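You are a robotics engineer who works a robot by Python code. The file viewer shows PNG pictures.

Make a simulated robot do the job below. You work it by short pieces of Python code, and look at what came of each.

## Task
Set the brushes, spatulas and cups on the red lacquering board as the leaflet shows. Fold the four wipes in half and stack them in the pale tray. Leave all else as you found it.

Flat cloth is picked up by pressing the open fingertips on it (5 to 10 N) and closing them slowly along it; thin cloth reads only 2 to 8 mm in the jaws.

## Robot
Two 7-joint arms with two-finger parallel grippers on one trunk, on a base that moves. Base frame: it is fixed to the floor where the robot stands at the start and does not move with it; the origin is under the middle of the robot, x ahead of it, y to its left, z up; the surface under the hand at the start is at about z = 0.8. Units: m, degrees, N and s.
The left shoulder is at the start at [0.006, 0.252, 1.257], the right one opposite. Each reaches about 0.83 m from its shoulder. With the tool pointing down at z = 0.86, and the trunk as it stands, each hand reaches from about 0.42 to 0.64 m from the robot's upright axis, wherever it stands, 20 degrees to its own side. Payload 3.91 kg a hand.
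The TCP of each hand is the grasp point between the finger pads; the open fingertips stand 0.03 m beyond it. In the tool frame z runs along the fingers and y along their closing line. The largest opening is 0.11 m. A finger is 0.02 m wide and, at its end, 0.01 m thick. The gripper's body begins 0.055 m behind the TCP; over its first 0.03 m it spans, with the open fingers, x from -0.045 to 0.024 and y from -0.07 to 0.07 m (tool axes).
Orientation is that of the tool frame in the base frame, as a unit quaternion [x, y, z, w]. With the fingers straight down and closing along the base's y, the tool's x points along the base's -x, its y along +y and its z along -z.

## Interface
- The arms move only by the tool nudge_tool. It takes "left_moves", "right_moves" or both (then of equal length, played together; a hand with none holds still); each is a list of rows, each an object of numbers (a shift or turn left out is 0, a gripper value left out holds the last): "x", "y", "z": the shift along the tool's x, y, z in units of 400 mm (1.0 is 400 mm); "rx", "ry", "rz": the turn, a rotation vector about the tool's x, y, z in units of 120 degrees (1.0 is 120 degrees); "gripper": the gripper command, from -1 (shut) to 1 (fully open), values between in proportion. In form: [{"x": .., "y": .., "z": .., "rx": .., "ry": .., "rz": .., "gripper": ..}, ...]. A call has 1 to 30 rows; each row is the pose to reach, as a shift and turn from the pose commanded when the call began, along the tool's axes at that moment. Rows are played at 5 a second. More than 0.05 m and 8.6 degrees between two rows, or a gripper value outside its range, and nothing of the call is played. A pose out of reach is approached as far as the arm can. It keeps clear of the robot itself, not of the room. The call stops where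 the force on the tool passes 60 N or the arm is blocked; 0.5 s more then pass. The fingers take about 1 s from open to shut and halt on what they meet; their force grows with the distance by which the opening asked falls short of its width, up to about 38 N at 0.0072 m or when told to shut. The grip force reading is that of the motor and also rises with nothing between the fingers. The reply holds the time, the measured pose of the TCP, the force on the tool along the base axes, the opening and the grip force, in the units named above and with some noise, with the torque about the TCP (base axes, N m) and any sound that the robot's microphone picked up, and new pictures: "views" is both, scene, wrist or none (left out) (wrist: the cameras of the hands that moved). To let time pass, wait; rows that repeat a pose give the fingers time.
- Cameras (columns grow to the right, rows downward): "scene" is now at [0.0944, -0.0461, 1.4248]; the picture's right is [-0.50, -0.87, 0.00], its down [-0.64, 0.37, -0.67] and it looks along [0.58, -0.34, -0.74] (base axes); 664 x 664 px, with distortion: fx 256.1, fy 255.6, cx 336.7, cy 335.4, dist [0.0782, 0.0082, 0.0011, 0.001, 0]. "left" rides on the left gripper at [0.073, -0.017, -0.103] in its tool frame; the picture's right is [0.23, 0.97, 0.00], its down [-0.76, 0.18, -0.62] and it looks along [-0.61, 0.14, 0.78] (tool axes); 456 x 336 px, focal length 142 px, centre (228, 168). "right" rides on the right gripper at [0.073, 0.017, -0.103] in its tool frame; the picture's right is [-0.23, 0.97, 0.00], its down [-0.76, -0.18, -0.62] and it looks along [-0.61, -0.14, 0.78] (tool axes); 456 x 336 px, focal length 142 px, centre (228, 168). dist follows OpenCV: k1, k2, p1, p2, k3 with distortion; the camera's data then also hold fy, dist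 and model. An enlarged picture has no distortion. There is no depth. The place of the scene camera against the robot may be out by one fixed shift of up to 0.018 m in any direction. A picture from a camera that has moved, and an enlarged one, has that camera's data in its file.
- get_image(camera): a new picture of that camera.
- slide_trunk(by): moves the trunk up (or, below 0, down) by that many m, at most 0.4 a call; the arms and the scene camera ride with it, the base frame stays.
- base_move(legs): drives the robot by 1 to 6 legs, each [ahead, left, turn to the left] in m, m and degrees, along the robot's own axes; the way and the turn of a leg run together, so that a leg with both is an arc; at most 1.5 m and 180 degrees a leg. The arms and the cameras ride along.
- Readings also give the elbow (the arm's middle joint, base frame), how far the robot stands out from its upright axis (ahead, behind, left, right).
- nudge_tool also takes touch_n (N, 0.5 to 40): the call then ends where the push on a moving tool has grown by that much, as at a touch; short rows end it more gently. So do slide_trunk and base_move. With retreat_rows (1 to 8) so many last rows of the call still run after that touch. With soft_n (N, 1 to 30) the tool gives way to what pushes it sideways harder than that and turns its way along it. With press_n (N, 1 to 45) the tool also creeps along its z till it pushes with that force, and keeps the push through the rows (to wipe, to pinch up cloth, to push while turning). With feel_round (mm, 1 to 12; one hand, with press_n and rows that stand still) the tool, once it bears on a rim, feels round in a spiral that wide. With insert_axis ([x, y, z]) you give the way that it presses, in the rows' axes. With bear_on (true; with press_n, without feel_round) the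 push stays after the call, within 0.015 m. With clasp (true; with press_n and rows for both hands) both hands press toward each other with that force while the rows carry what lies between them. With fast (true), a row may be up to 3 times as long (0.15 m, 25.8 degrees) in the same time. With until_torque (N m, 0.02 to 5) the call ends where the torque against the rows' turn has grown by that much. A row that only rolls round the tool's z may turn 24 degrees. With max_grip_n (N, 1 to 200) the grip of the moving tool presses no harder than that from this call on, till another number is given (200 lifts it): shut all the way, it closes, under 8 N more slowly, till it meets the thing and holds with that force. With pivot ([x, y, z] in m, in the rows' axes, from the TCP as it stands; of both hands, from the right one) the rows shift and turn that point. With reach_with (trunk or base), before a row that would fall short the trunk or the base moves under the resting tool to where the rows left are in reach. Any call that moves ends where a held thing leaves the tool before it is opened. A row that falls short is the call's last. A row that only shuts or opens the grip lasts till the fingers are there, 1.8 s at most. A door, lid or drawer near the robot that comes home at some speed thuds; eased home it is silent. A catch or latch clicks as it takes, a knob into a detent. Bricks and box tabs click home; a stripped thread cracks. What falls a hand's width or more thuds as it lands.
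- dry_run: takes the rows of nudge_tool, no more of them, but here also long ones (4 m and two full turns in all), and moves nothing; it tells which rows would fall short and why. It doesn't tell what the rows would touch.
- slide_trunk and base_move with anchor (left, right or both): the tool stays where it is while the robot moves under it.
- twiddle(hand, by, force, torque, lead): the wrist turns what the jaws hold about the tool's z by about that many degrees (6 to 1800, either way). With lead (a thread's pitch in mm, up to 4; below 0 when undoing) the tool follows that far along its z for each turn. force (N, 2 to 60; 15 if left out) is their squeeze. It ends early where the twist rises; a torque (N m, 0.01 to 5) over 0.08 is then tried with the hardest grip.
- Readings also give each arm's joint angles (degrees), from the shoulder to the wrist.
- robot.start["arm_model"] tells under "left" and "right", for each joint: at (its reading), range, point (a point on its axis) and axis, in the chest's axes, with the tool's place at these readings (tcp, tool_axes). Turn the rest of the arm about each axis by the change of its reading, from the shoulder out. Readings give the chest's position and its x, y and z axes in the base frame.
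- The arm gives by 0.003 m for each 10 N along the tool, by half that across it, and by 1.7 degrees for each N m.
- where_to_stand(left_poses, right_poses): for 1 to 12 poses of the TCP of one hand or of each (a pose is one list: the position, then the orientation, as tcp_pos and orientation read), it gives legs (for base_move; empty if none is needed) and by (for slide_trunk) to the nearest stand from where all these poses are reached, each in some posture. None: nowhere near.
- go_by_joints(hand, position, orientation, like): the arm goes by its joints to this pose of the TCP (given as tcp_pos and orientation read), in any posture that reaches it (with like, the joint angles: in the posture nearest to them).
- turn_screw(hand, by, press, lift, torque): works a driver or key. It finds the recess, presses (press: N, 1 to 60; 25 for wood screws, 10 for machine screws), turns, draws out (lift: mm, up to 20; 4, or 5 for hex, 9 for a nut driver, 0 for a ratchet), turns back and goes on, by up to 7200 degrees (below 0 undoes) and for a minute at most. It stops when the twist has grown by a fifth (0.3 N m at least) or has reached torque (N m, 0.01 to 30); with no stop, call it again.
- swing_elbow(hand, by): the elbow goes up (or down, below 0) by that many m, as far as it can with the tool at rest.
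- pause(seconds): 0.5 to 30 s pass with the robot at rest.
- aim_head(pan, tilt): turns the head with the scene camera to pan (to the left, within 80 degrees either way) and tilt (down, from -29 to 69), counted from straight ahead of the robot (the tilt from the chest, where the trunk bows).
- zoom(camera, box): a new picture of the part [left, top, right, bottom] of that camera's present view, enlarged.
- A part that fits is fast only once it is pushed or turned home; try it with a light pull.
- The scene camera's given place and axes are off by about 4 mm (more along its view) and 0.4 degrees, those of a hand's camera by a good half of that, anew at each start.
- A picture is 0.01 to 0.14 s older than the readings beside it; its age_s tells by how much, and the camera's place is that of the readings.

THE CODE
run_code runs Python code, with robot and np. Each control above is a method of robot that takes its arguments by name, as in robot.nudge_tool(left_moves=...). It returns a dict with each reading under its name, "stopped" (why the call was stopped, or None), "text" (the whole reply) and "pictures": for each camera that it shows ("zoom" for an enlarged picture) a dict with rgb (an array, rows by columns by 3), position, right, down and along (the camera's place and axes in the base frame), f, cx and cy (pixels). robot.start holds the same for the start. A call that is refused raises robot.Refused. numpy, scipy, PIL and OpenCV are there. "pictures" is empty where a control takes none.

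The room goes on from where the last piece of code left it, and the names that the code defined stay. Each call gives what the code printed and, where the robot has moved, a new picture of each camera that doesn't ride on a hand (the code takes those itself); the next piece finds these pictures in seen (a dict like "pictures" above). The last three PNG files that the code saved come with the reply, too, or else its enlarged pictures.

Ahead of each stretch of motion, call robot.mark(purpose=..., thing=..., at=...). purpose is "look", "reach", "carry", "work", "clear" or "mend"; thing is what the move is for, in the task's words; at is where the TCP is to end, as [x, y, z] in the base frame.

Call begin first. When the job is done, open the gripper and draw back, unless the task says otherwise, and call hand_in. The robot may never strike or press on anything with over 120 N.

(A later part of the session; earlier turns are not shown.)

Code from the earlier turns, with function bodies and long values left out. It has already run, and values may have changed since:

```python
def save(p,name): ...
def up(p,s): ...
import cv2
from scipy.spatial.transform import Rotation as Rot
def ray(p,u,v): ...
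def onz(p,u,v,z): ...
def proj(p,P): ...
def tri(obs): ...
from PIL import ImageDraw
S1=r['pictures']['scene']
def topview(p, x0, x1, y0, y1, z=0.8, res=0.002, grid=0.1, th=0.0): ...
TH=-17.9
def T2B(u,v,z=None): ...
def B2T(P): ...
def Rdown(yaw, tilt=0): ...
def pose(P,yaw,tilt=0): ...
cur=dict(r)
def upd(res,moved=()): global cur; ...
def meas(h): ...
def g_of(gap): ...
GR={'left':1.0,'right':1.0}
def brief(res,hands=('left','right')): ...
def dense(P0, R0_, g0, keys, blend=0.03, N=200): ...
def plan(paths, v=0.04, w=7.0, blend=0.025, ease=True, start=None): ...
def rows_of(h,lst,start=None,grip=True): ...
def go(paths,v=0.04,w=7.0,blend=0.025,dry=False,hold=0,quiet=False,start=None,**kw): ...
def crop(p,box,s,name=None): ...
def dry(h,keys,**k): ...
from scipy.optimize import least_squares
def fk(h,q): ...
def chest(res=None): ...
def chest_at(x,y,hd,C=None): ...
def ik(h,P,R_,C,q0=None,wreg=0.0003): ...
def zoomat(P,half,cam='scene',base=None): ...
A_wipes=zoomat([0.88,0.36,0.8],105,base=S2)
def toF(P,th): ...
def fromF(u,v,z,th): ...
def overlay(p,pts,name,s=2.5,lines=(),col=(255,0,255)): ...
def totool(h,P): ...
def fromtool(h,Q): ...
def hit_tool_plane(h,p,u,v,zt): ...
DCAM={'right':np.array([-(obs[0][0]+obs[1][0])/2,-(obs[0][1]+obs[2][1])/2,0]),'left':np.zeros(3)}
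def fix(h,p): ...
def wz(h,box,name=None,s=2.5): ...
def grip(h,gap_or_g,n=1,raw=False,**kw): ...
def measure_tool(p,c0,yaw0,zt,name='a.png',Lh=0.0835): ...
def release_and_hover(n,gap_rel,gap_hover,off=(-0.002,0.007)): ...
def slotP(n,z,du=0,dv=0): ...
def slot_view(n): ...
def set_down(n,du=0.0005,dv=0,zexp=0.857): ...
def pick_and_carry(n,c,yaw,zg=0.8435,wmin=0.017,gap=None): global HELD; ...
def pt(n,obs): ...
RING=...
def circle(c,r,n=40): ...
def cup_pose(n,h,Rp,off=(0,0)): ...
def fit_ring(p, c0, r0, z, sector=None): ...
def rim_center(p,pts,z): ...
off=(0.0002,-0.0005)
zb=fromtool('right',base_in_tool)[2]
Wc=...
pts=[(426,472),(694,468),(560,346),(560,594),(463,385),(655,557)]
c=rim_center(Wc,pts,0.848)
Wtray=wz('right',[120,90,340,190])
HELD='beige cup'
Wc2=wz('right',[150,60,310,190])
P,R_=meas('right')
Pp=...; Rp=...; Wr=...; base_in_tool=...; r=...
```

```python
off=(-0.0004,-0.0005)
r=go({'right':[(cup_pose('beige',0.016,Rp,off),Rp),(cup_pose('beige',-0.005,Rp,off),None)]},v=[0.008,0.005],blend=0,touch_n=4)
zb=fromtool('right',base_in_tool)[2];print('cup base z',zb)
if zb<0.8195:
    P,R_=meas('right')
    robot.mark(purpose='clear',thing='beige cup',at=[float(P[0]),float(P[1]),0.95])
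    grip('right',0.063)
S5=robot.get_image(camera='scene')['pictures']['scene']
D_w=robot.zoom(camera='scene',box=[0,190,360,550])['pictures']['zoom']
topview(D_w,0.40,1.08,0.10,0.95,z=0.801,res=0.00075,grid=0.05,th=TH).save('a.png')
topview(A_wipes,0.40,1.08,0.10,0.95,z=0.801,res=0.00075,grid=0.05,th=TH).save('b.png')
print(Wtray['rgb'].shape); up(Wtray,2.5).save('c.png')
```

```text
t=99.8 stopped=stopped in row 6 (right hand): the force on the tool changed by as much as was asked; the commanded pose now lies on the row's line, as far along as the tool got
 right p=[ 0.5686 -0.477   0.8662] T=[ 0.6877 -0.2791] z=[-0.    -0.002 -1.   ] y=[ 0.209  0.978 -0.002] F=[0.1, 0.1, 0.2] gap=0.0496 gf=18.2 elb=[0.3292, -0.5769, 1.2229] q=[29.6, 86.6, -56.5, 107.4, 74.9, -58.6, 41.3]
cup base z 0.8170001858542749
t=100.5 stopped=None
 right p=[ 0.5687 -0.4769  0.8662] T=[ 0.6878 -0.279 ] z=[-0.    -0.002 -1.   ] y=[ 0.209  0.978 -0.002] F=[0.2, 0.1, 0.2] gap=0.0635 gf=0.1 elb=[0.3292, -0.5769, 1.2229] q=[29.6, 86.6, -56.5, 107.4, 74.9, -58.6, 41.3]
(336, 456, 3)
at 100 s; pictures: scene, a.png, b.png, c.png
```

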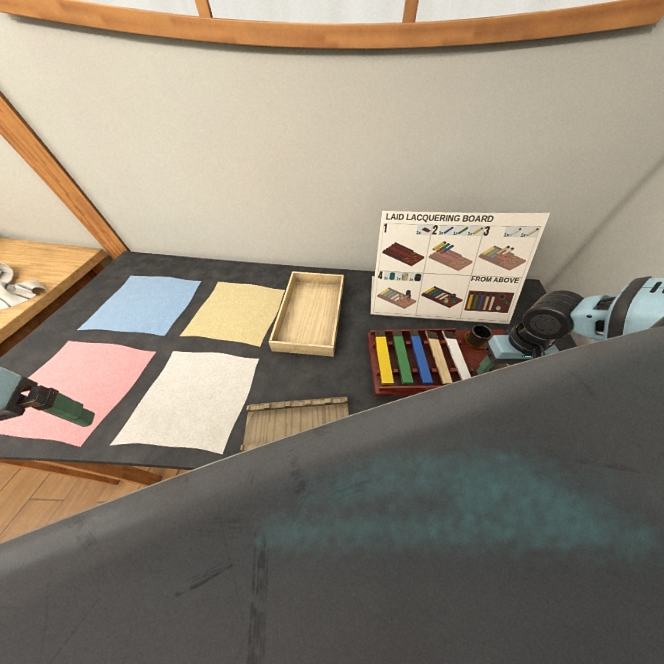

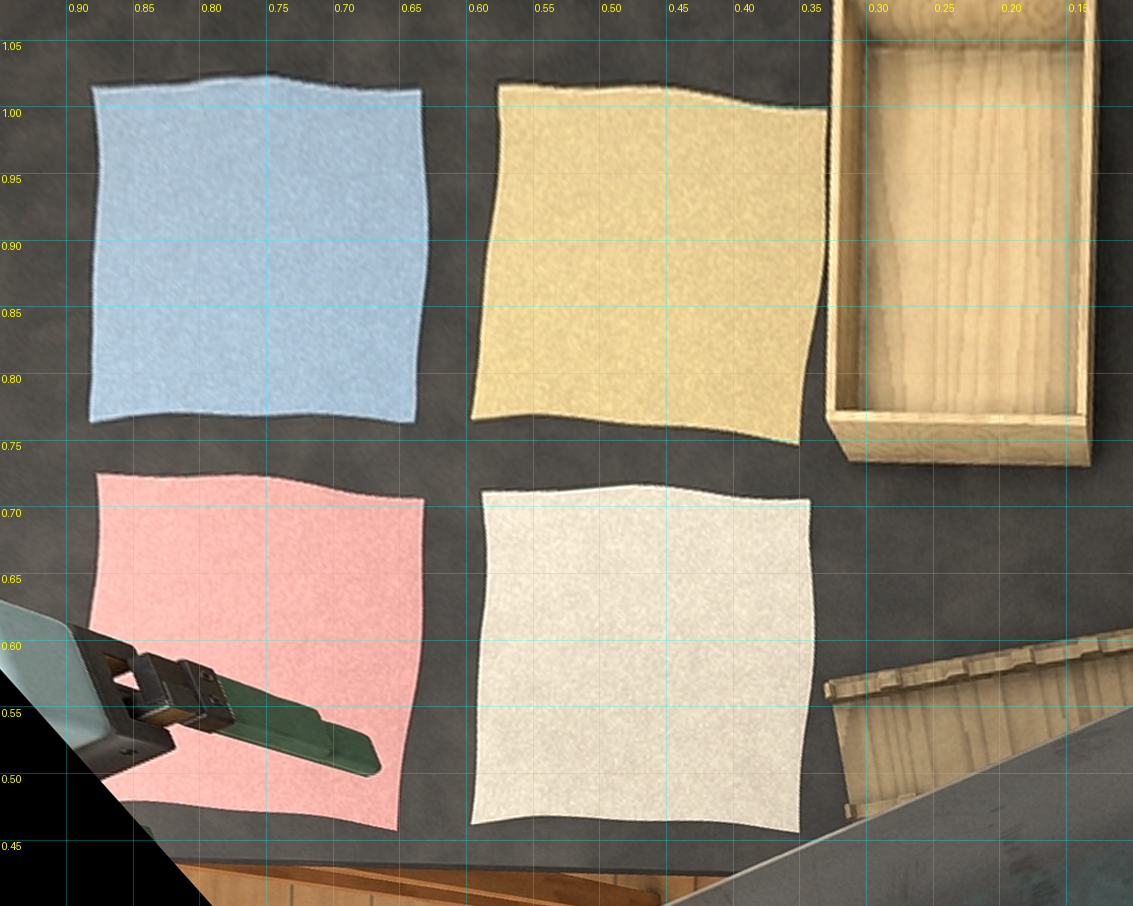

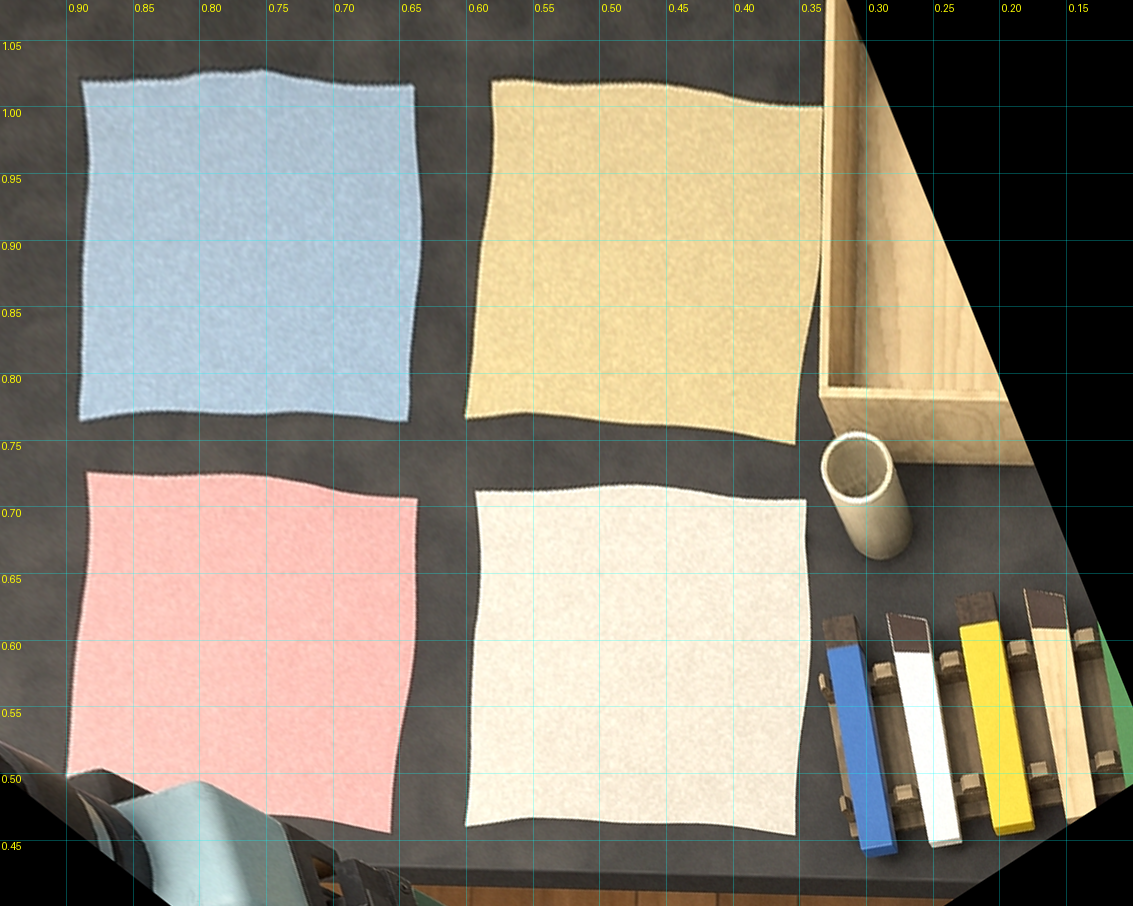

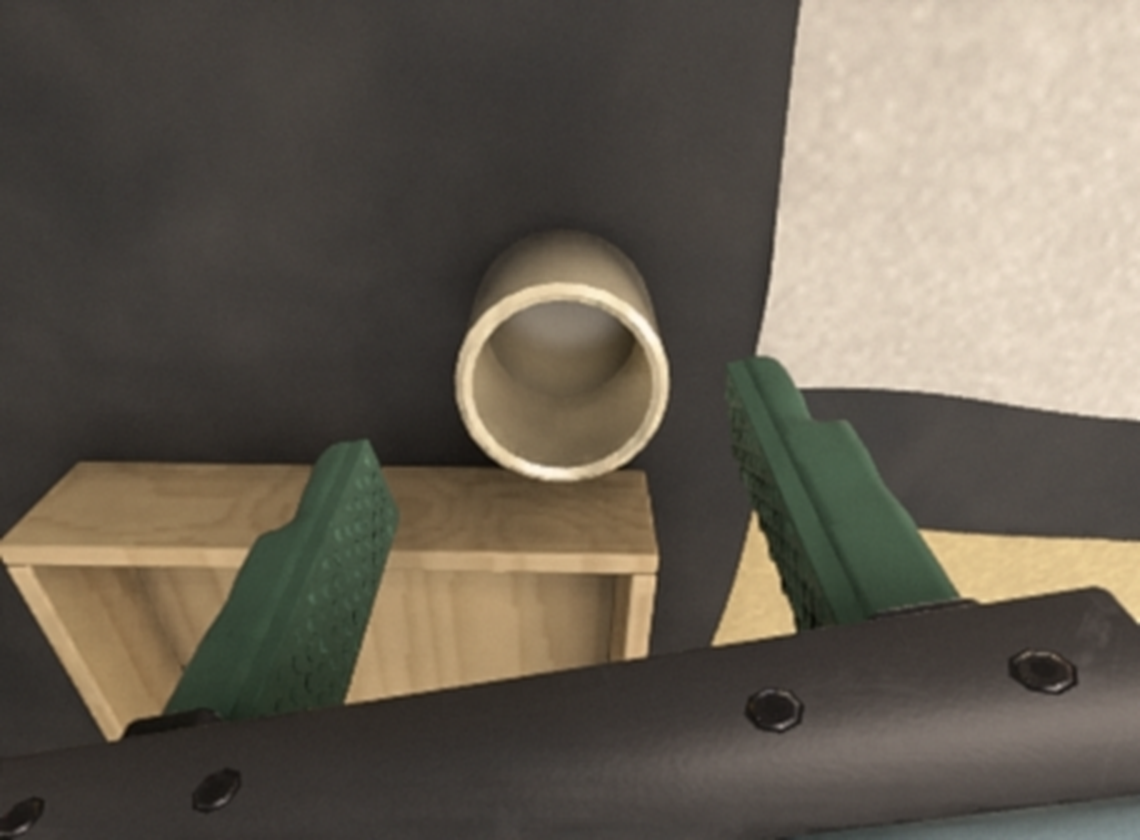

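```python
x0,y0,hd=cur['robot x, y, heading'];ch,sh=np.cos(np.radians(hd)),np.sin(np.radians(hd))
def RB(a,l,z): return np.array([x0+ch*a-sh*l,y0+sh*a+ch*l,z])
for a in (0.58,0.61,0.64,0.67,0.70,0.74,0.78,0.82):
    res,pl=dry('left',[(RB(a,0.25,0.832),Rdown(hd))],v=0.2)
    print(a,res['text'][:330])
print(cur['trunk travel left (down, up)'],cur['stands out'])
```

```text
0.58 every row is in reach
0.61 left hand would fall short: row 2 (row 2: the arm is stretched; short by 0.007 m and 0.0 degrees; the last pose is in reach with the trunk moved by -0.05 m; with reach_with the robot looks for a place from which the rows are in reach)
0.64 left hand would fall short: row 2 (row 2: the arm is stretched; short by 0.038 m and 0.0 degrees; the last pose is in reach with the trunk moved by -0.1 m; with reach_with the robot looks for a place from which the rows are in reach)
0.67 left hand would fall short: row 2 (row 2: the arm is stretched; short by 0.069 m and 0.0 degrees; the last pose is in reach with the trunk moved by -0.2 m; with reach_with the robot looks for a place from which the rows are in reach)
0.7 left hand would fall short: row 2 (row 2: the arm is stretched; short by 0.098 m and 0.0 degrees; the last pose is in reach with the trunk moved by -0.15 m; with reach_with the robot looks for a place from which the rows are in reach)
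0.74 left hand would fall short: row 2 (row 2: the arm is stretched; short by 0.137 m and 0.0 degrees; the last pose is in reach with the trunk moved by -0.35 m; with reach_with the robot looks for a place from which the rows are in reach)
0.78 left hand would fall short: row 2, 3 (row 2: the arm is stretched; short by 0.016 m and 0.0 degrees; no clear posture reaches the last pose from here; it does with the base 0.1 m ahead and 0.0 to the left and the trunk moved by -0.3; with reach_with the robot looks for a place from which the rows are in reach)
0.82 left hand would fall short: row 2, 3 (row 2: the arm is stretched; short by 0.043 m and 0.0 degrees; no clear posture reaches the last pose from here; it does with the base 0.2 m ahead and 0.0 to the left and the trunk moved by -0.15; with reach_with the robot looks for a place from which the rows are in reach)
[-0.512, 0.002] [0.41, 0.28, 0.63, 0.65]
at 100 s; pictures: scene
```

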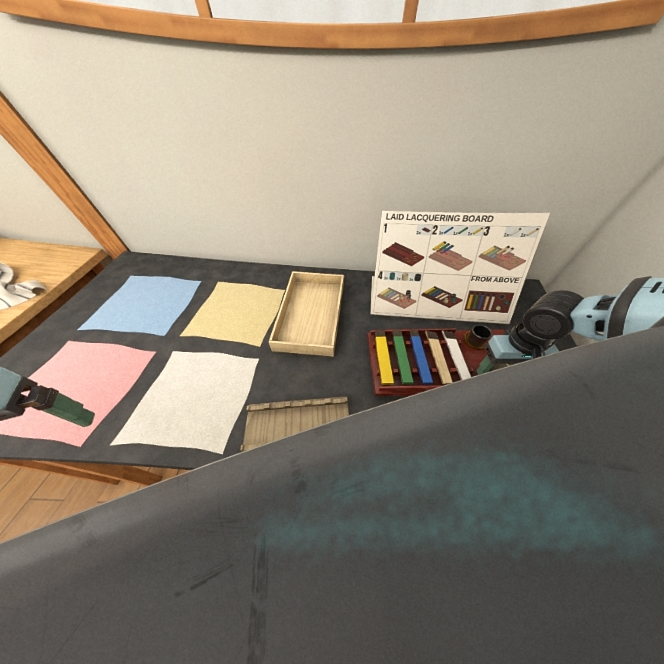

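```python
print('table legs T',[B2T(onz(S1,u,v,0.0)) for u,v in((250,391),(229,377))])
P,R_=meas('right');PL,RL=meas('left')
kr=[([P[0],P[1],0.955],None),(RB(0.42,-0.16,0.98),Rdown(hd,20),g_of(0.06))]
kl=[(PL,None),(RB(0.48,0.25,0.99),Rdown(hd,5),g_of(0.06))]
res=go({'right':kr,'left':kl},v=0.04,blend=0.02,dry=True)
if 'every row' in res['text']:
    robot.mark(purpose='clear',thing='beige cup',at=[float(x) for x in kr[-1][0]])
    r=go({'right':kr,'left':kl},v=0.04,blend=0.02)
    p=zoomat([0.66,-0.40,0.83],85);save(p,'a.png')
    Wall=wz('right',[0,0,456,200],'b.png',s=2.5)
```

```text
table legs T [array([0.4867, 0.9481, 0.    ]), array([0.4884, 1.1356, 0.    ])]
rows 14 every row is in reach
t=103.7 stopped=None
 right p=[ 0.6736 -0.1208  0.9827] T=[0.6781 0.0921] z=[ 0.341  0.033 -0.939] y=[-0.092  0.996  0.002] F=[-0.3, 0.6, -0.4] gap=0.0604 gf=0.2 elb=[0.505, -0.407, 1.082] q=[56.0, 36.5, -59.1, 119.4, 43.4, -99.5, 64.9]
 left p=[0.6942 0.2928 0.9901] T=[0.5706 0.492 ] z=[ 0.087  0.012 -0.996] y=[-0.09   0.996  0.004] F=[0.1, 0.1, 0.0] gap=0.0597 gf=0.1 elb=[0.4401, 0.4859, 1.1621] q=[73.3, 44.7, -69.7, 98.4, 69.4, -91.8, 49.7]
at 104 s; pictures: scene, a.png, b.png
```

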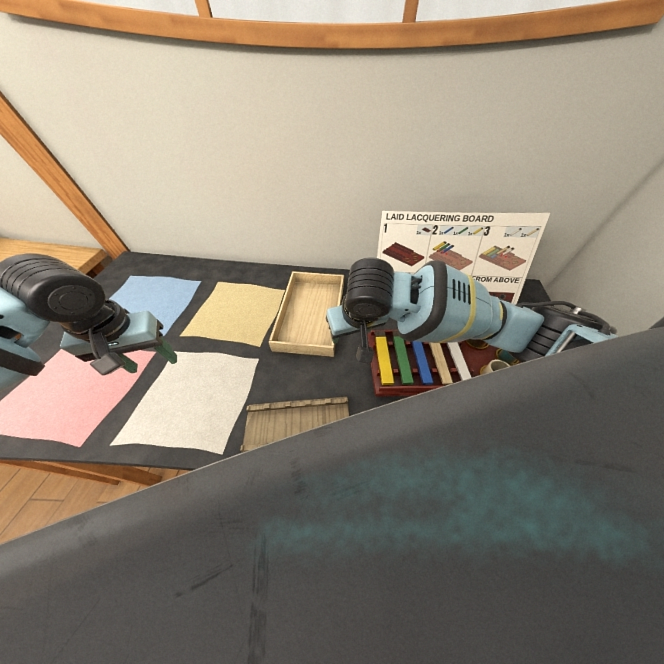

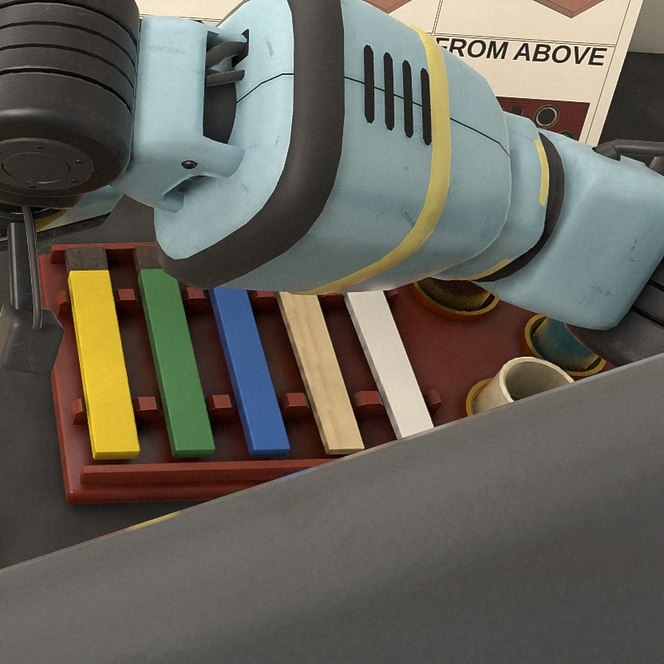

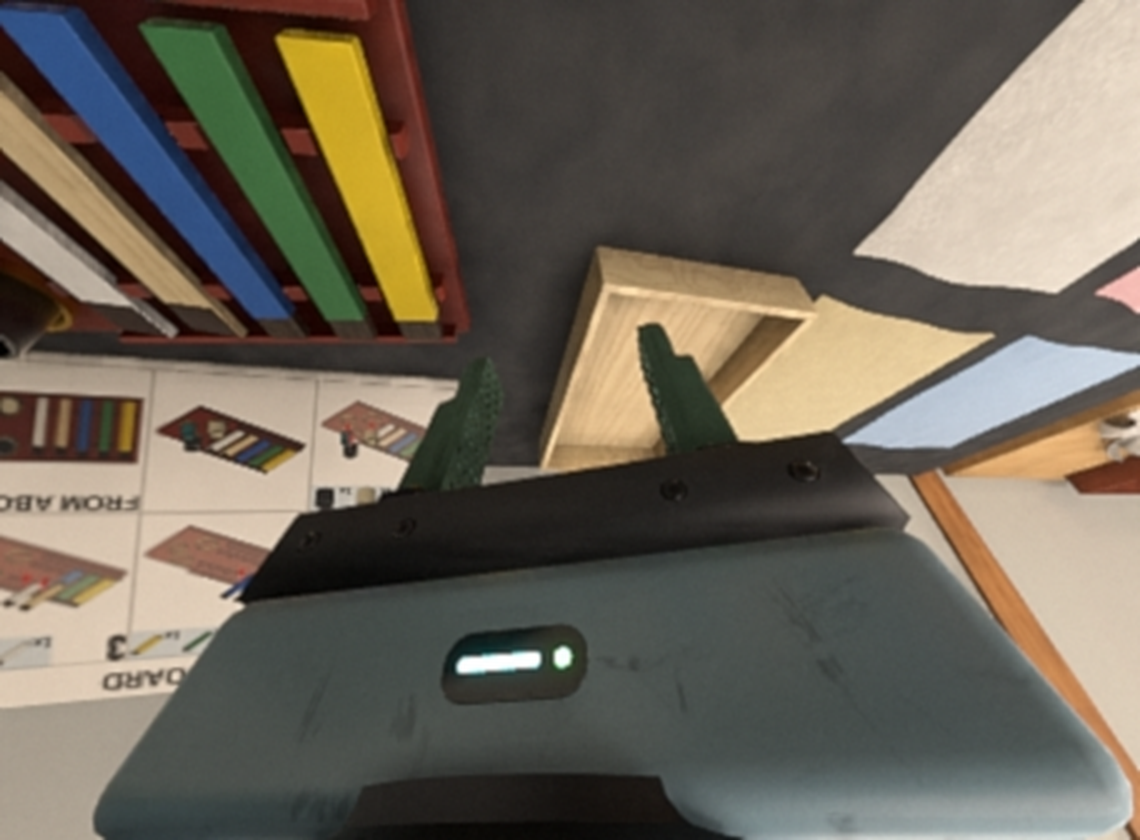

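```python
def drive(u,v,phi=0,**kw):
    x,y,h=cur['robot x, y, heading'];tgt=T2B(u,v);turn=(TH+phi)-h
    if abs(turn)<0.8: turn=0
    a=np.radians(h+turn/2);d=tgt-[x,y]
    k=1/np.sinc(np.radians(turn/2)/np.pi)
    leg=[float(k*(np.cos(a)*d[0]+np.sin(a)*d[1])),float(k*(-np.sin(a)*d[0]+np.cos(a)*d[1])),float(turn)]
    res=upd(robot.base_move(legs=[leg],**kw));brief(res)
    x,y,h=res['robot x, y, heading'];print('leg',np.round(leg,3),'base T',B2T([x,y]),'phi %.1f'%(h-TH),res['stands out']);return res
robot.mark(purpose='reach',thing='white wipe',at=[float(x) for x in T2B(0.675,0.468,0.83)])
r=drive(0.06,0.37)
r=upd(robot.slide_trunk(by=-0.16,anchor='both'));brief(r);print(r['chest position'],r['chest axes'],r['stands out'],r['trunk travel left (down, up)'])
r=upd(robot.aim_head(pan=0,tilt=45));print(r['head pan, tilt'])
```

```text
t=106.9 stopped=None
 left p=[0.7068 0.4169 0.9896] T=[0.5444 0.614 ] z=[ 0.085 -0.026 -0.996] y=[0.32  0.947 0.002] F=[0.0, 0.3, -0.1] gap=0.0597 gf=0.0 elb=[0.5521, 0.6959, 1.161] q=[73.3, 44.7, -69.7, 98.4, 69.4, -91.8, 49.7]
 right p=[0.5198 0.0466 0.9822] T=[0.4803 0.2041] z=[ 0.326 -0.107 -0.939] y=[0.32  0.947 0.003] F=[0.2, 1.0, -0.2] gap=0.0604 gf=0.0 elb=[0.2491, -0.1472, 1.0809] q=[55.9, 36.6, -59.1, 119.5, 43.4, -99.4, 65.0]
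leg [ -0.106   0.326 -23.2  ] base T [0.0597 0.37  ] phi -0.9 [0.52, 0.28, 0.54, 0.5]
t=110.2 stopped=None
 left p=[0.7061 0.416  0.991 ] T=[0.5441 0.6129] z=[ 0.085 -0.026 -0.996] y=[0.32  0.947 0.002] F=[0.1, -0.1, 0.1] gap=0.0597 gf=0.0 elb=[0.622, 0.6861, 1.0378] q=[104.8, 47.2, -52.6, 113.9, 85.0, -115.3, 60.9]
 right p=[0.5196 0.0457 0.9827] T=[0.4804 0.2032] z=[ 0.326 -0.105 -0.939] y=[0.318 0.948 0.004] F=[-0.1, 0.5, -0.5] gap=0.0604 gf=0.1 elb=[0.358, -0.192, 1.0242] q=[104.1, 37.9, -56.1, 134.0, 74.7, -115.2, 84.0]
[0.2251, 0.314, 1.0971] [[0.8148, -0.2753, -0.5103], [0.3201, 0.9474, 0.0], [0.4834, -0.1634, 0.86]] [0.52, 0.31, 0.56, 0.51] [-0.351, 0.163]
[0.1, 45.0]
at 111 s; pictures: scene
```

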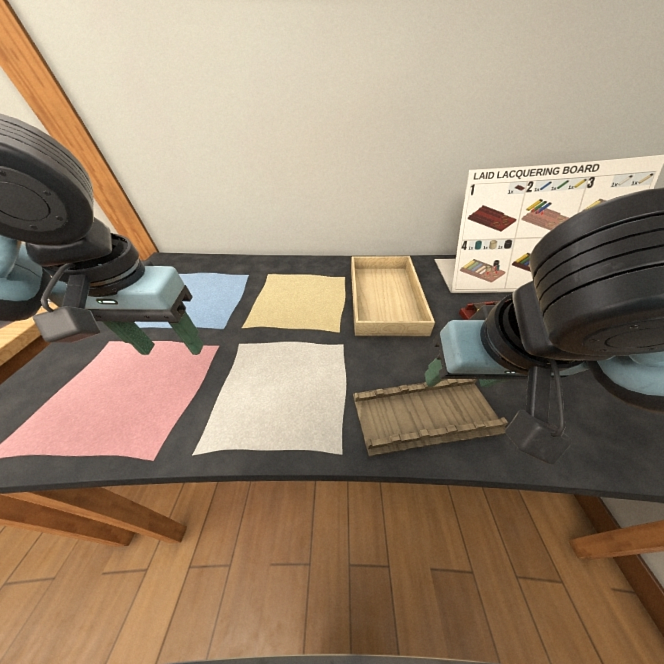

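```python
S6=r['pictures']['scene']
E_w=robot.zoom(camera='scene',box=[170,220,450,500])['pictures']['zoom']
topview(E_w,0.40,1.08,0.10,0.65,z=0.801,res=0.00075,grid=0.05,th=TH).save('a.png')
x0,y0,hd=cur['robot x, y, heading'];ch,sh=np.cos(np.radians(hd)),np.sin(np.radians(hd))
for zt in (0.70,0.75,0.80):
  for l in (0.0,-0.1):
    res,pl=dry('right',[(RB(0.36,l,zt),Rdown(hd)),(RB(0.0,l,zt),Rdown(hd))],v=0.025)
    txt=res['text']
    import re
    m=re.search(r'\(row (\d+): ([^;]*); short by ([\d.]+)',txt)
    if m:
        p=pl[int(m.group(1))-1][0];print(zt,l,m.group(2),m.group(3),'ahead %.3f z %.3f'%((p[0]-x0)*ch+(p[1]-y0)*sh,p[2]))
    else: print(zt,l,txt)
```

```text
0.7 0.0 the arm would meet the robot's body 0.026 ahead 0.099 z 0.700
0.7 -0.1 joint 4 at its end (1 is at the shoulder) 0.025 ahead 0.101 z 0.700
0.75 0.0 the arm would meet the robot's body 0.005 ahead 0.150 z 0.750
0.75 -0.1 joint 4 at its end (1 is at the shoulder) 0.023 ahead 0.195 z 0.750
0.8 0.0 the arm would meet the robot's body 0.012 ahead 0.171 z 0.800
0.8 -0.1 joint 4 at its end (1 is at the shoulder) 0.012 ahead 0.244 z 0.800
at 111 s; pictures: scene, a.png
```

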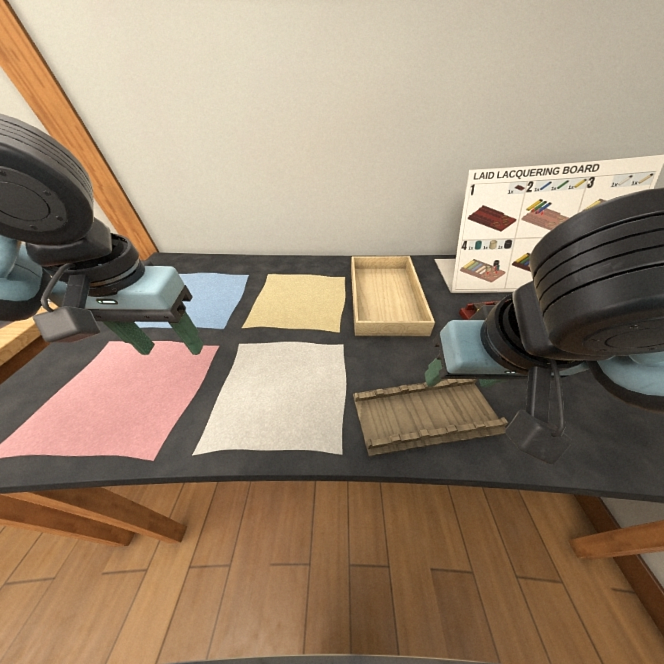

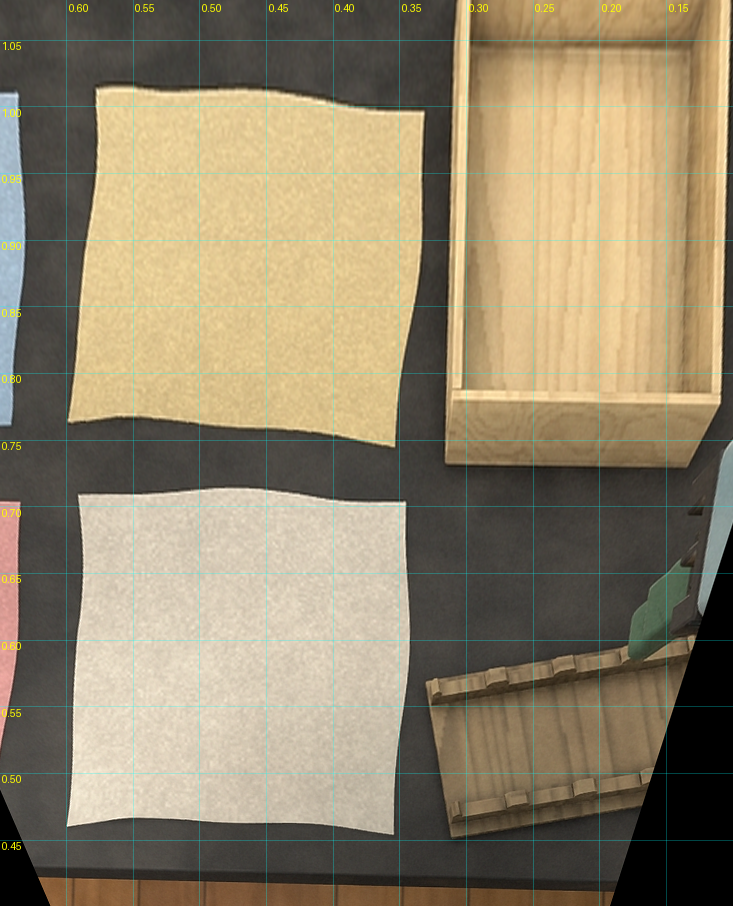

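```python
def Rroll(yaw,tilt,roll):
    # roll>0: wrist swings to the left (+v), fingers point to the right
    return Rot.from_euler('z',yaw,degrees=True)*Rot.from_euler('x',-roll,degrees=True)*Rdown(0,tilt)
print(Rroll(0,0,30).apply([0,0,1]))
def tcp_from_tip(tip,R_,tilt): 
    return np.array(tip)-R_.apply([0.01 if tilt>3 else 0,0,0.03])
def pair(mid,yaw,tn,tf,roll=0,sep=0.18):
    d=np.array([np.cos(np.radians(yaw)),np.sin(np.radians(yaw)),0]);mid=np.array(mid,float)
    Rn,Rf=Rroll(yaw,tn,roll),Rroll(yaw,tf,roll)
    return {'right':(tcp_from_tip(mid-d*sep/2,Rn,tn),Rn),'left':(tcp_from_tip(mid+d*sep/2,Rf,tf),Rf)}
def keys2(pairs,g=None):
    return {h:[(p[h][0],p[h][1],g[i] if isinstance(g,list) else g) for i,p in enumerate(pairs)] for h in('left','right')}
for tn,tf in((0,0),(12,0),(20,0)):
    m=T2B(0.582,0.4726,0.80)
    print('pick',tn,tf,end=' ');go(keys2([pair(m+[0,0,0.05],TH-2,tn,tf),pair(m,TH-2,tn,tf),pair(m+[0,0,0.16],TH-2,tn,tf)]),dry=True,blend=0)
    for l in(0.0,0.06,0.12):
        print(' tray',l,end=' ');go(keys2([pair(RB(0.586,l-0.06,0.96),hd,tn,tf),pair(RB(0.586,l-0.06,0.90),hd,tn,tf),pair(RB(0.586,l+0.03,0.82),hd,tn,tf,30)]),dry=True,blend=0)
```

```text
[ 0.    -0.5   -0.866]
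pick 0 0 rows 13 every row is in reach
 tray 0.0 rows 15 left hand would fall short: row 8, 9, 10, 11, 12 (row 8: the arm would meet the robot's body; short by 0.005 m and 0.0 degrees; another posture of the arm reaches the last pose; with reach_with the robot looks for a place from which the rows are in reach)
 tray 0.06 rows 14 left hand would fall short: row 8, 9, 10 (row 8: the arm is stretched; short by 0.016 m and 0.0 degrees; another posture of the arm reaches the last pose; with reach_with the robot looks for a place from which the rows are in reach)
right hand would fall short: row 10, 14 (row 10: the arm would meet the other arm; short by 0.03 m and 2.0 degrees; no clear posture reaches the last pose from here; it does with the base 0.071 m ahead and 0.071 to the left; it does with the tool turned by [14.0, -5.0, 0.0] degrees about the base axes; with reach_with the robot looks for a place from which the rows are in reach)
 tray 0.12 rows 13 right hand would fall short: row 11, 12, 13 (row 11: the arm would meet the robot's body; short by 0.01 m and 2.0 degrees; no clear posture reaches the last pose from here; it does with the base 0.141 m ahead and 0.141 to the left; with reach_with the robot looks for a place from which the rows are in reach)
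pick 12 0 rows 13 every row is in reach
 tray 0.0 rows 15 left hand would fall short: row 8, 9, 10, 11, 12 (row 8: the arm would meet the robot's body; short by 0.005 m and 0.0 degrees; another posture of the arm reaches the last pose; with reach_with the robot looks for a place from which the rows are in reach)
 tray 0.06 rows 14 left hand would fall short: row 8, 9, 10 (row 8: the arm is stretched; short by 0.016 m and 0.0 degrees; another posture of the arm reaches the last pose; with reach_with the robot looks for a place from which the rows are in reach)
right hand would fall short: row 14 (row 14: the arm would meet the robot's body; short by 0.021 m and 5.0 degrees; no clear posture reaches the last pose from here; it does with the base 0.071 m ahead and 0.071 to the left; it does with the tool turned by [14.0, -3.0, 3.0] degrees about the base axes; with reach_with the robot looks for a place from which the rows are in reach)
 tray 0.12 rows 13 right hand would fall short: row 11, 12, 13 (row 11: the arm would meet the robot's body; short by 0.005 m and 1.0 degrees; no clear posture reaches the last pose from here; it does with the base 0.0 m ahead and 0.1 to the left; it does with the tool turned by [14.0, -22.0, 14.0] degrees about the base axes; with reach_with the robot looks for a place from which the rows are in reach)
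pick 20 0 rows 13 every row is in reach
 tray 0.0 rows 15 left hand would fall short: row 8, 9, 10, 11, 12 (row 8: the arm would meet the robot's body; short by 0.005 m and 0.0 degrees; another posture of the arm reaches the last pose; with reach_with the robot looks for a place from which the rows are in reach)
 tray 0.06 rows 14 left hand would fall short: row 8, 9, 10 (row 8: the arm is stretched; short by 0.016 m and 0.0 degrees; another posture of the arm reaches the last pose; with reach_with the robot looks for a place from which the rows are in reach)
right hand would fall short: row 14 (row 14: the arm would meet the robot's body; short by 0.019 m and 4.0 degrees; no clear posture reaches the last pose from here; it does with the base 0.071 m ahead and 0.071 to the left; it does with the tool turned by [14.0, -2.0, 4.0] degrees about the base axes; with reach_with the robot looks for a place from which the rows are in reach)
 tray 0.12 rows 13 right hand would fall short: row 12, 13 (row 12: the arm would meet the robot's body; short by 0.031 m and 7.0 degrees; no clear posture reaches the last pose from here; it does with the base 0.0 m ahead and 0.1 to the left; it does with the tool turned by [14.0, -20.0, 17.0] degrees about the base axes; with reach_with the robot looks for a place from which the rows are in reach)
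at 111 s; pictures: scene
```

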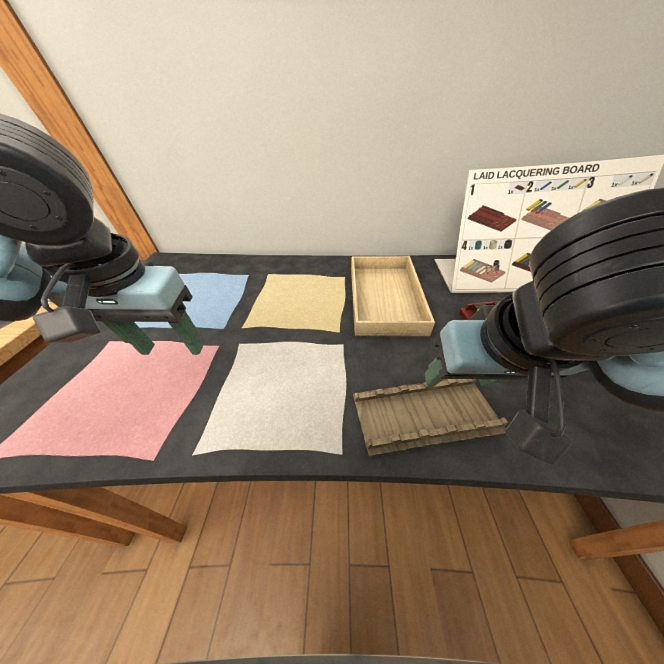

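```python
m=T2B(0.582,0.4726,0.80);yawW=TH-2
robot.mark(purpose='reach',thing='white wipe',at=[float(x) for x in m+[0,0,0.03]])
r=go(keys2([pair(m+[0,0,0.045],yawW,0,0)],g=g_of(0.056)),v=0.04,blend=0.025)
WL=wz('left',[60,0,400,200]);WR=wz('right',[60,0,400,200])
Wf=robot.zoom(camera='left',box=[170,100,300,196])['pictures']['zoom'];g=cur['left_finger_gap']/2
overlay(Wf,[fromtool('left',[a,b,0.03]) for a in(-.01,.01) for b in(-g,g)],'c.png')
topview(WL,0.43,0.75,0.31,0.63,z=0.801,res=0.0004,grid=0.05,th=TH).save('a.png')
topview(WR,0.33,0.65,0.31,0.63,z=0.801,res=0.0004,grid=0.05,th=TH).save('b.png')
```

```text
t=113.8 stopped=None
 left p=[0.7841 0.2399 0.8744] T=[0.6724 0.4693] z=[ 0.005  0.003 -1.   ] y=[0.343 0.939 0.005] F=[0.1, 0.1, 0.0] gap=0.0566 gf=0.0 elb=[0.651, 0.517, 1.039] q=[110.9, 18.4, -77.6, 71.3, 77.9, -95.9, 50.0]
 right p=[0.6147 0.3019 0.8754] T=[0.4922 0.4762] z=[ 0.001 -0.004 -1.   ] y=[ 0.341  0.94  -0.004] F=[0.1, -0.1, 0.0] gap=0.0576 gf=0.1 elb=[0.488, 0.0221, 1.044] q=[112.6, -5.1, -85.3, 85.5, 81.5, -94.9, 91.2]
at 114 s; pictures: scene, c.png, a.png, b.png
```

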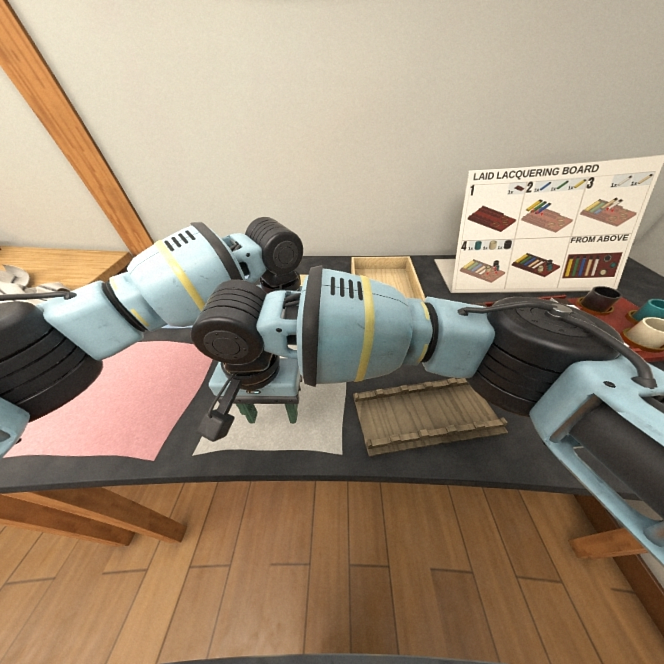

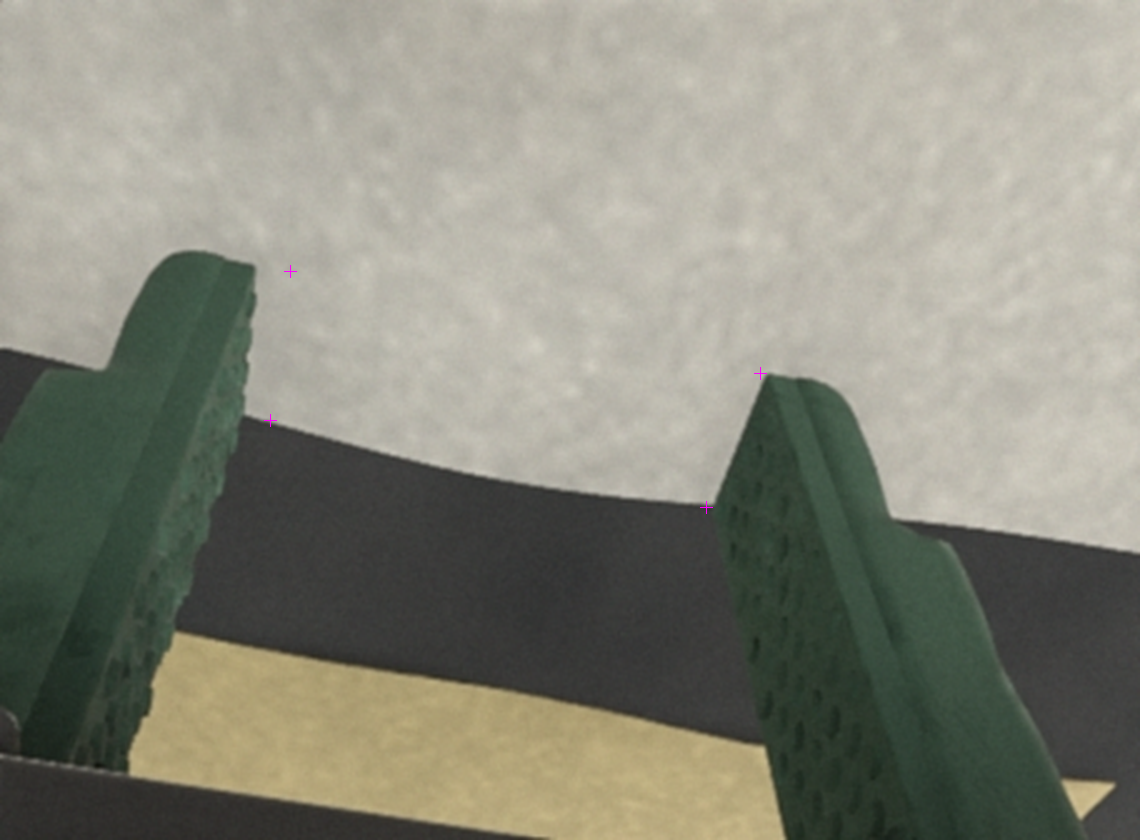

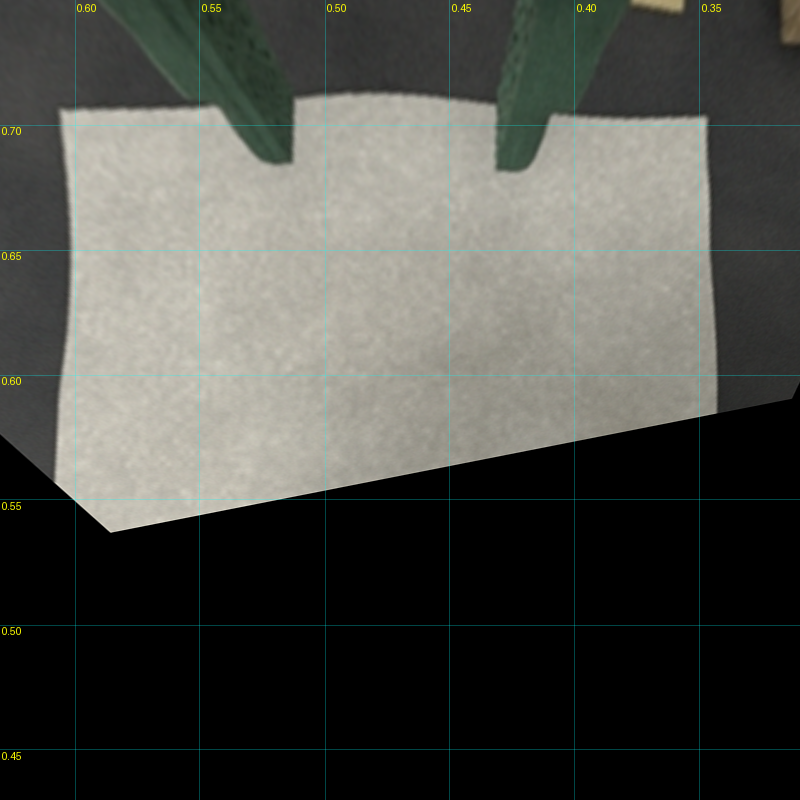

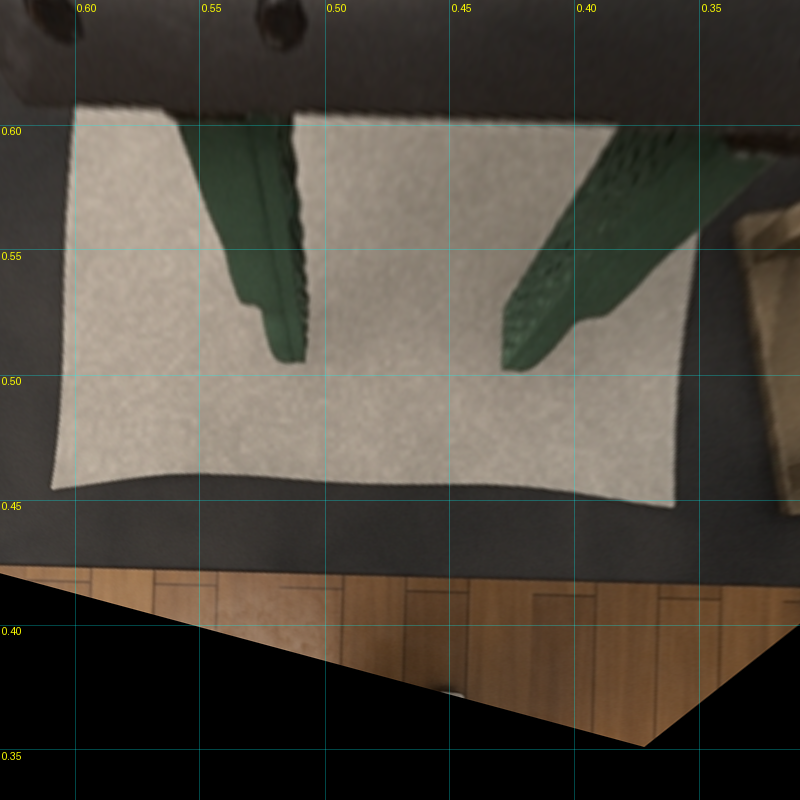

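```python
g=cur['left_finger_gap']/2+0.0003
Qs=np.array([fromtool('left',q) for q in([0.0092,-g,0.03],[0.0092,g,0.03],[-0.0092,g,0.03])]);uv=np.array([(255,265),(767,374),(715,508)])/2.5
RLm=meas('left')[1]
def f(d):
    q=dict(Wf);q['position']=np.array(Wf['position'])+RLm.apply(d);return np.r_[(proj(q,Qs)-uv).ravel(),d*100]
s=least_squares(f,[0,0,0]);print(s.x,s.fun);DCAM['left']=s.x
WL=fix('left',WL)
def cloth_corners(p,c,h,z=0.801,name=None):
    # corners of the end of the wipe that this hand's camera sees; c: centre (T)
    res=0.0004;x0,x1,y0,y1=c[0]-0.16,c[0]+0.16,c[1]-0.148,c[1]+0.148
    im=topview(p,x0,x1,y0,y1,z=z,res=res,grid=0,th=TH);A=cv2.GaussianBlur(np.asarray(im).astype(np.float32),(0,0),1.2)
    sg=1 if h=='left' else -1
    rc=lambda u,v:(int((x1-u)/res),int((y1-v)/res))
    out=[];d=ImageDraw.Draw(im)
    for sv in(1,-1):
        i,j=rc(c[0]+sg*0.095,c[1]+sv*0.095);ref=np.median(A[i-8:i+8,j-8:j+8].reshape(-1,3),0)
        M=((A.sum(2)>0.66*ref.sum())&(np.linalg.norm(A/(A.sum(2,keepdims=True)+1)-ref/ref.sum(),axis=2)<0.05)).astype(np.uint8)
        n,lab=cv2.connectedComponents(M);ii,jj=np.nonzero(lab==lab[i,j])
        u=x1-(ii+.5)*res;v=y1-(jj+.5)*res;k=np.argmax(sg*u+sv*v)
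        out.append(np.array([u[k]+sg*0.0005,v[k]+sv*0.0005]));d.ellipse([jj[k]-5,ii[k]-5,jj[k]+5,ii[k]+5],outline=(255,0,255))
    if name: im.save(name)
    print(h,'corners',out,'width %.4f'%np.linalg.norm(out[0]-out[1]),'mid',(out[0]+out[1])/2)
    return (out[0]+out[1])/2
mf=cloth_corners(WL,(0.582,0.4726),'left',name='a.png');mn=cloth_corners(WR,(0.582,0.4726),'right',name='b.png')
```

```text
[-0.0052  0.0027  0.0093] [ 0.1509 -0.3224  0.3142  0.4953 -0.5082 -0.1693 -0.5166  0.2657  0.932 ]
left corners [array([0.7059, 0.6005]), array([0.7031, 0.3555])] width 0.2450 mid [0.7045 0.478 ]
right corners [array([0.4541, 0.6097]), array([0.4473, 0.3599])] width 0.2499 mid [0.4507 0.4848]
at 114 s; pictures: a.png, b.png
```

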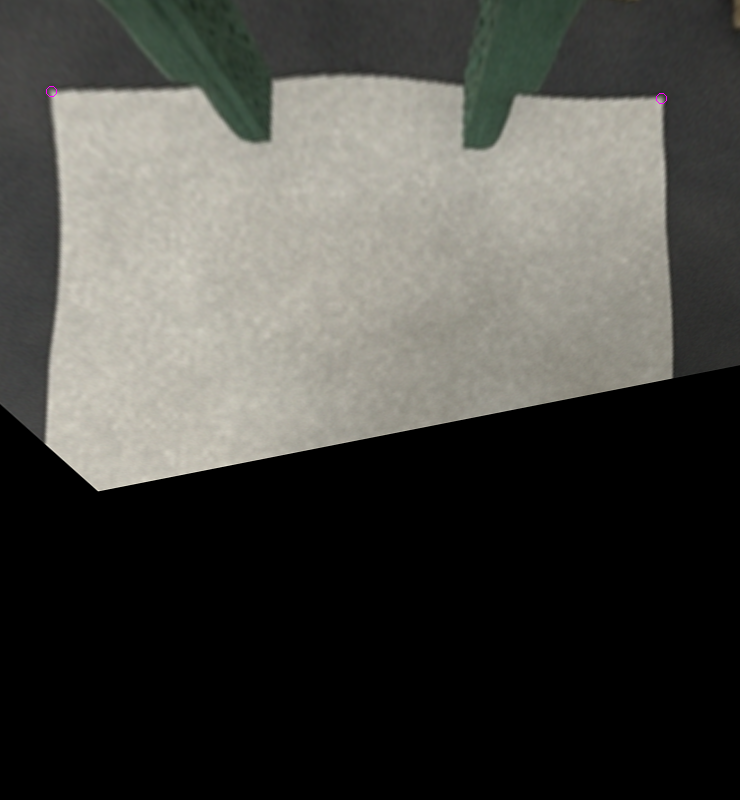

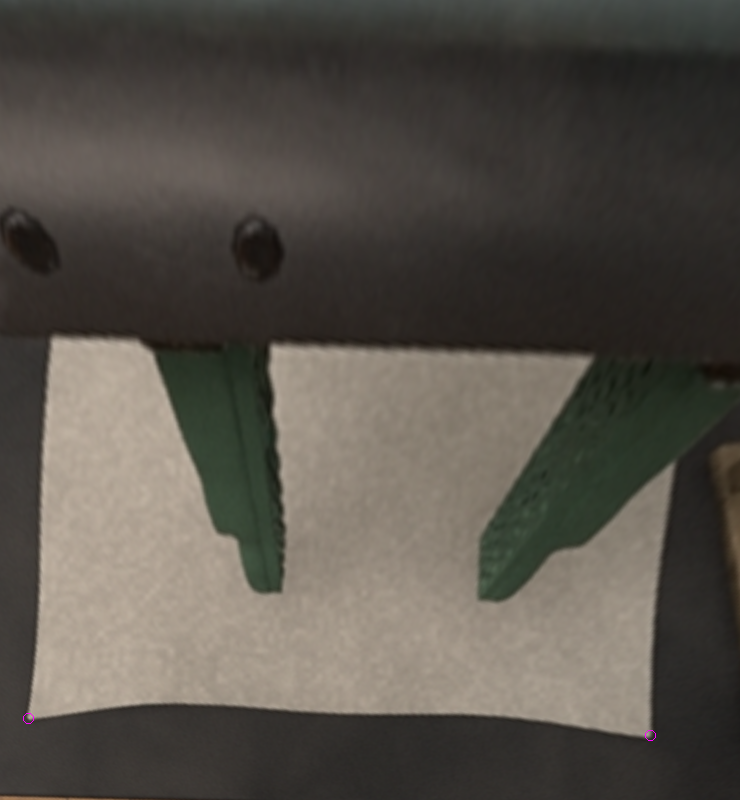

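```python
def pinch_poses(mn,mf,yaw,ztip):
    d=np.array([np.cos(np.radians(yaw-TH)),np.sin(np.radians(yaw-TH))])
    a=mn+0.038*d;b=mf-0.033*d
    return {'right':(T2B(a[0],a[1]-0.001,ztip+0.03),Rdown(yaw)),'left':(T2B(b[0],b[1]-0.001,ztip+0.03),Rdown(yaw))}
r=go(keys2([pinch_poses(mn,mf,yawW,0.825),pinch_poses(mn,mf,yawW,0.807)]),v=0.02,blend=0.008)
robot.mark(purpose='work',thing='white wipe',at=[float(x) for x in T2B(0.58,0.481,0.83)])
def press_close(f=7,still=5,n=9):
    g0=GR['left']
    rows=[dict(gripper=g0)]*still+[dict(gripper=float(g0+(-1-g0)*(i+1)/n)) for i in range(n)]+[dict(gripper=-1.0)]
    res=upd(robot.nudge_tool(left_moves=rows,right_moves=rows,press_n=f,max_grip_n=200));GR['left']=GR['right']=-1.0
    brief(res);return res
r=press_close()
WL2=wz('left',[100,20,356,208],'a.png');WR2=wz('right',[100,20,356,208],'b.png')
```

```text
t=115.0 stopped=None
 left p=[0.786  0.249  0.8376] T=[0.6714 0.4785] z=[-0.005 -0.003 -1.   ] y=[ 0.343  0.939 -0.005] F=[0.0, 0.2, -0.1] gap=0.0566 gf=0.1 elb=[0.6491, 0.5261, 1.0239] q=[108.1, 19.7, -79.6, 71.2, 77.2, -91.9, 49.0]
 right p=[0.6134 0.309  0.8363] T=[0.4887 0.4826] z=[ 0.005  0.003 -1.   ] y=[0.341 0.94  0.005] F=[0.1, 0.0, 0.2] gap=0.0576 gf=0.0 elb=[0.4848, 0.027, 1.0219] q=[108.8, -5.8, -88.1, 84.4, 77.8, -91.6, 91.0]
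t=118.3 stopped=None
 left p=[0.7852 0.2471 0.8316] T=[0.6712 0.4765] z=[ 0.003 -0.009 -1.   ] y=[ 0.343  0.939 -0.007] F=[-0.7, -1.3, 6.9] gap=0.0019 gf=37.9 elb=[0.6481, 0.525, 1.0199] q=[107.4, 19.6, -79.5, 71.3, 76.3, -91.1, 49.0]
 right p=[0.6133 0.3091 0.833 ] T=[0.4886 0.4826] z=[ 0.005  0.005 -1.   ] y=[0.339 0.941 0.007] F=[0.5, -0.8, 6.6] gap=0.0017 gf=37.4 elb=[0.485, 0.0269, 1.0191] q=[108.3, -5.8, -88.1, 84.1, 77.4, -91.4, 90.7]
at 118 s; pictures: scene, a.png, b.png
```

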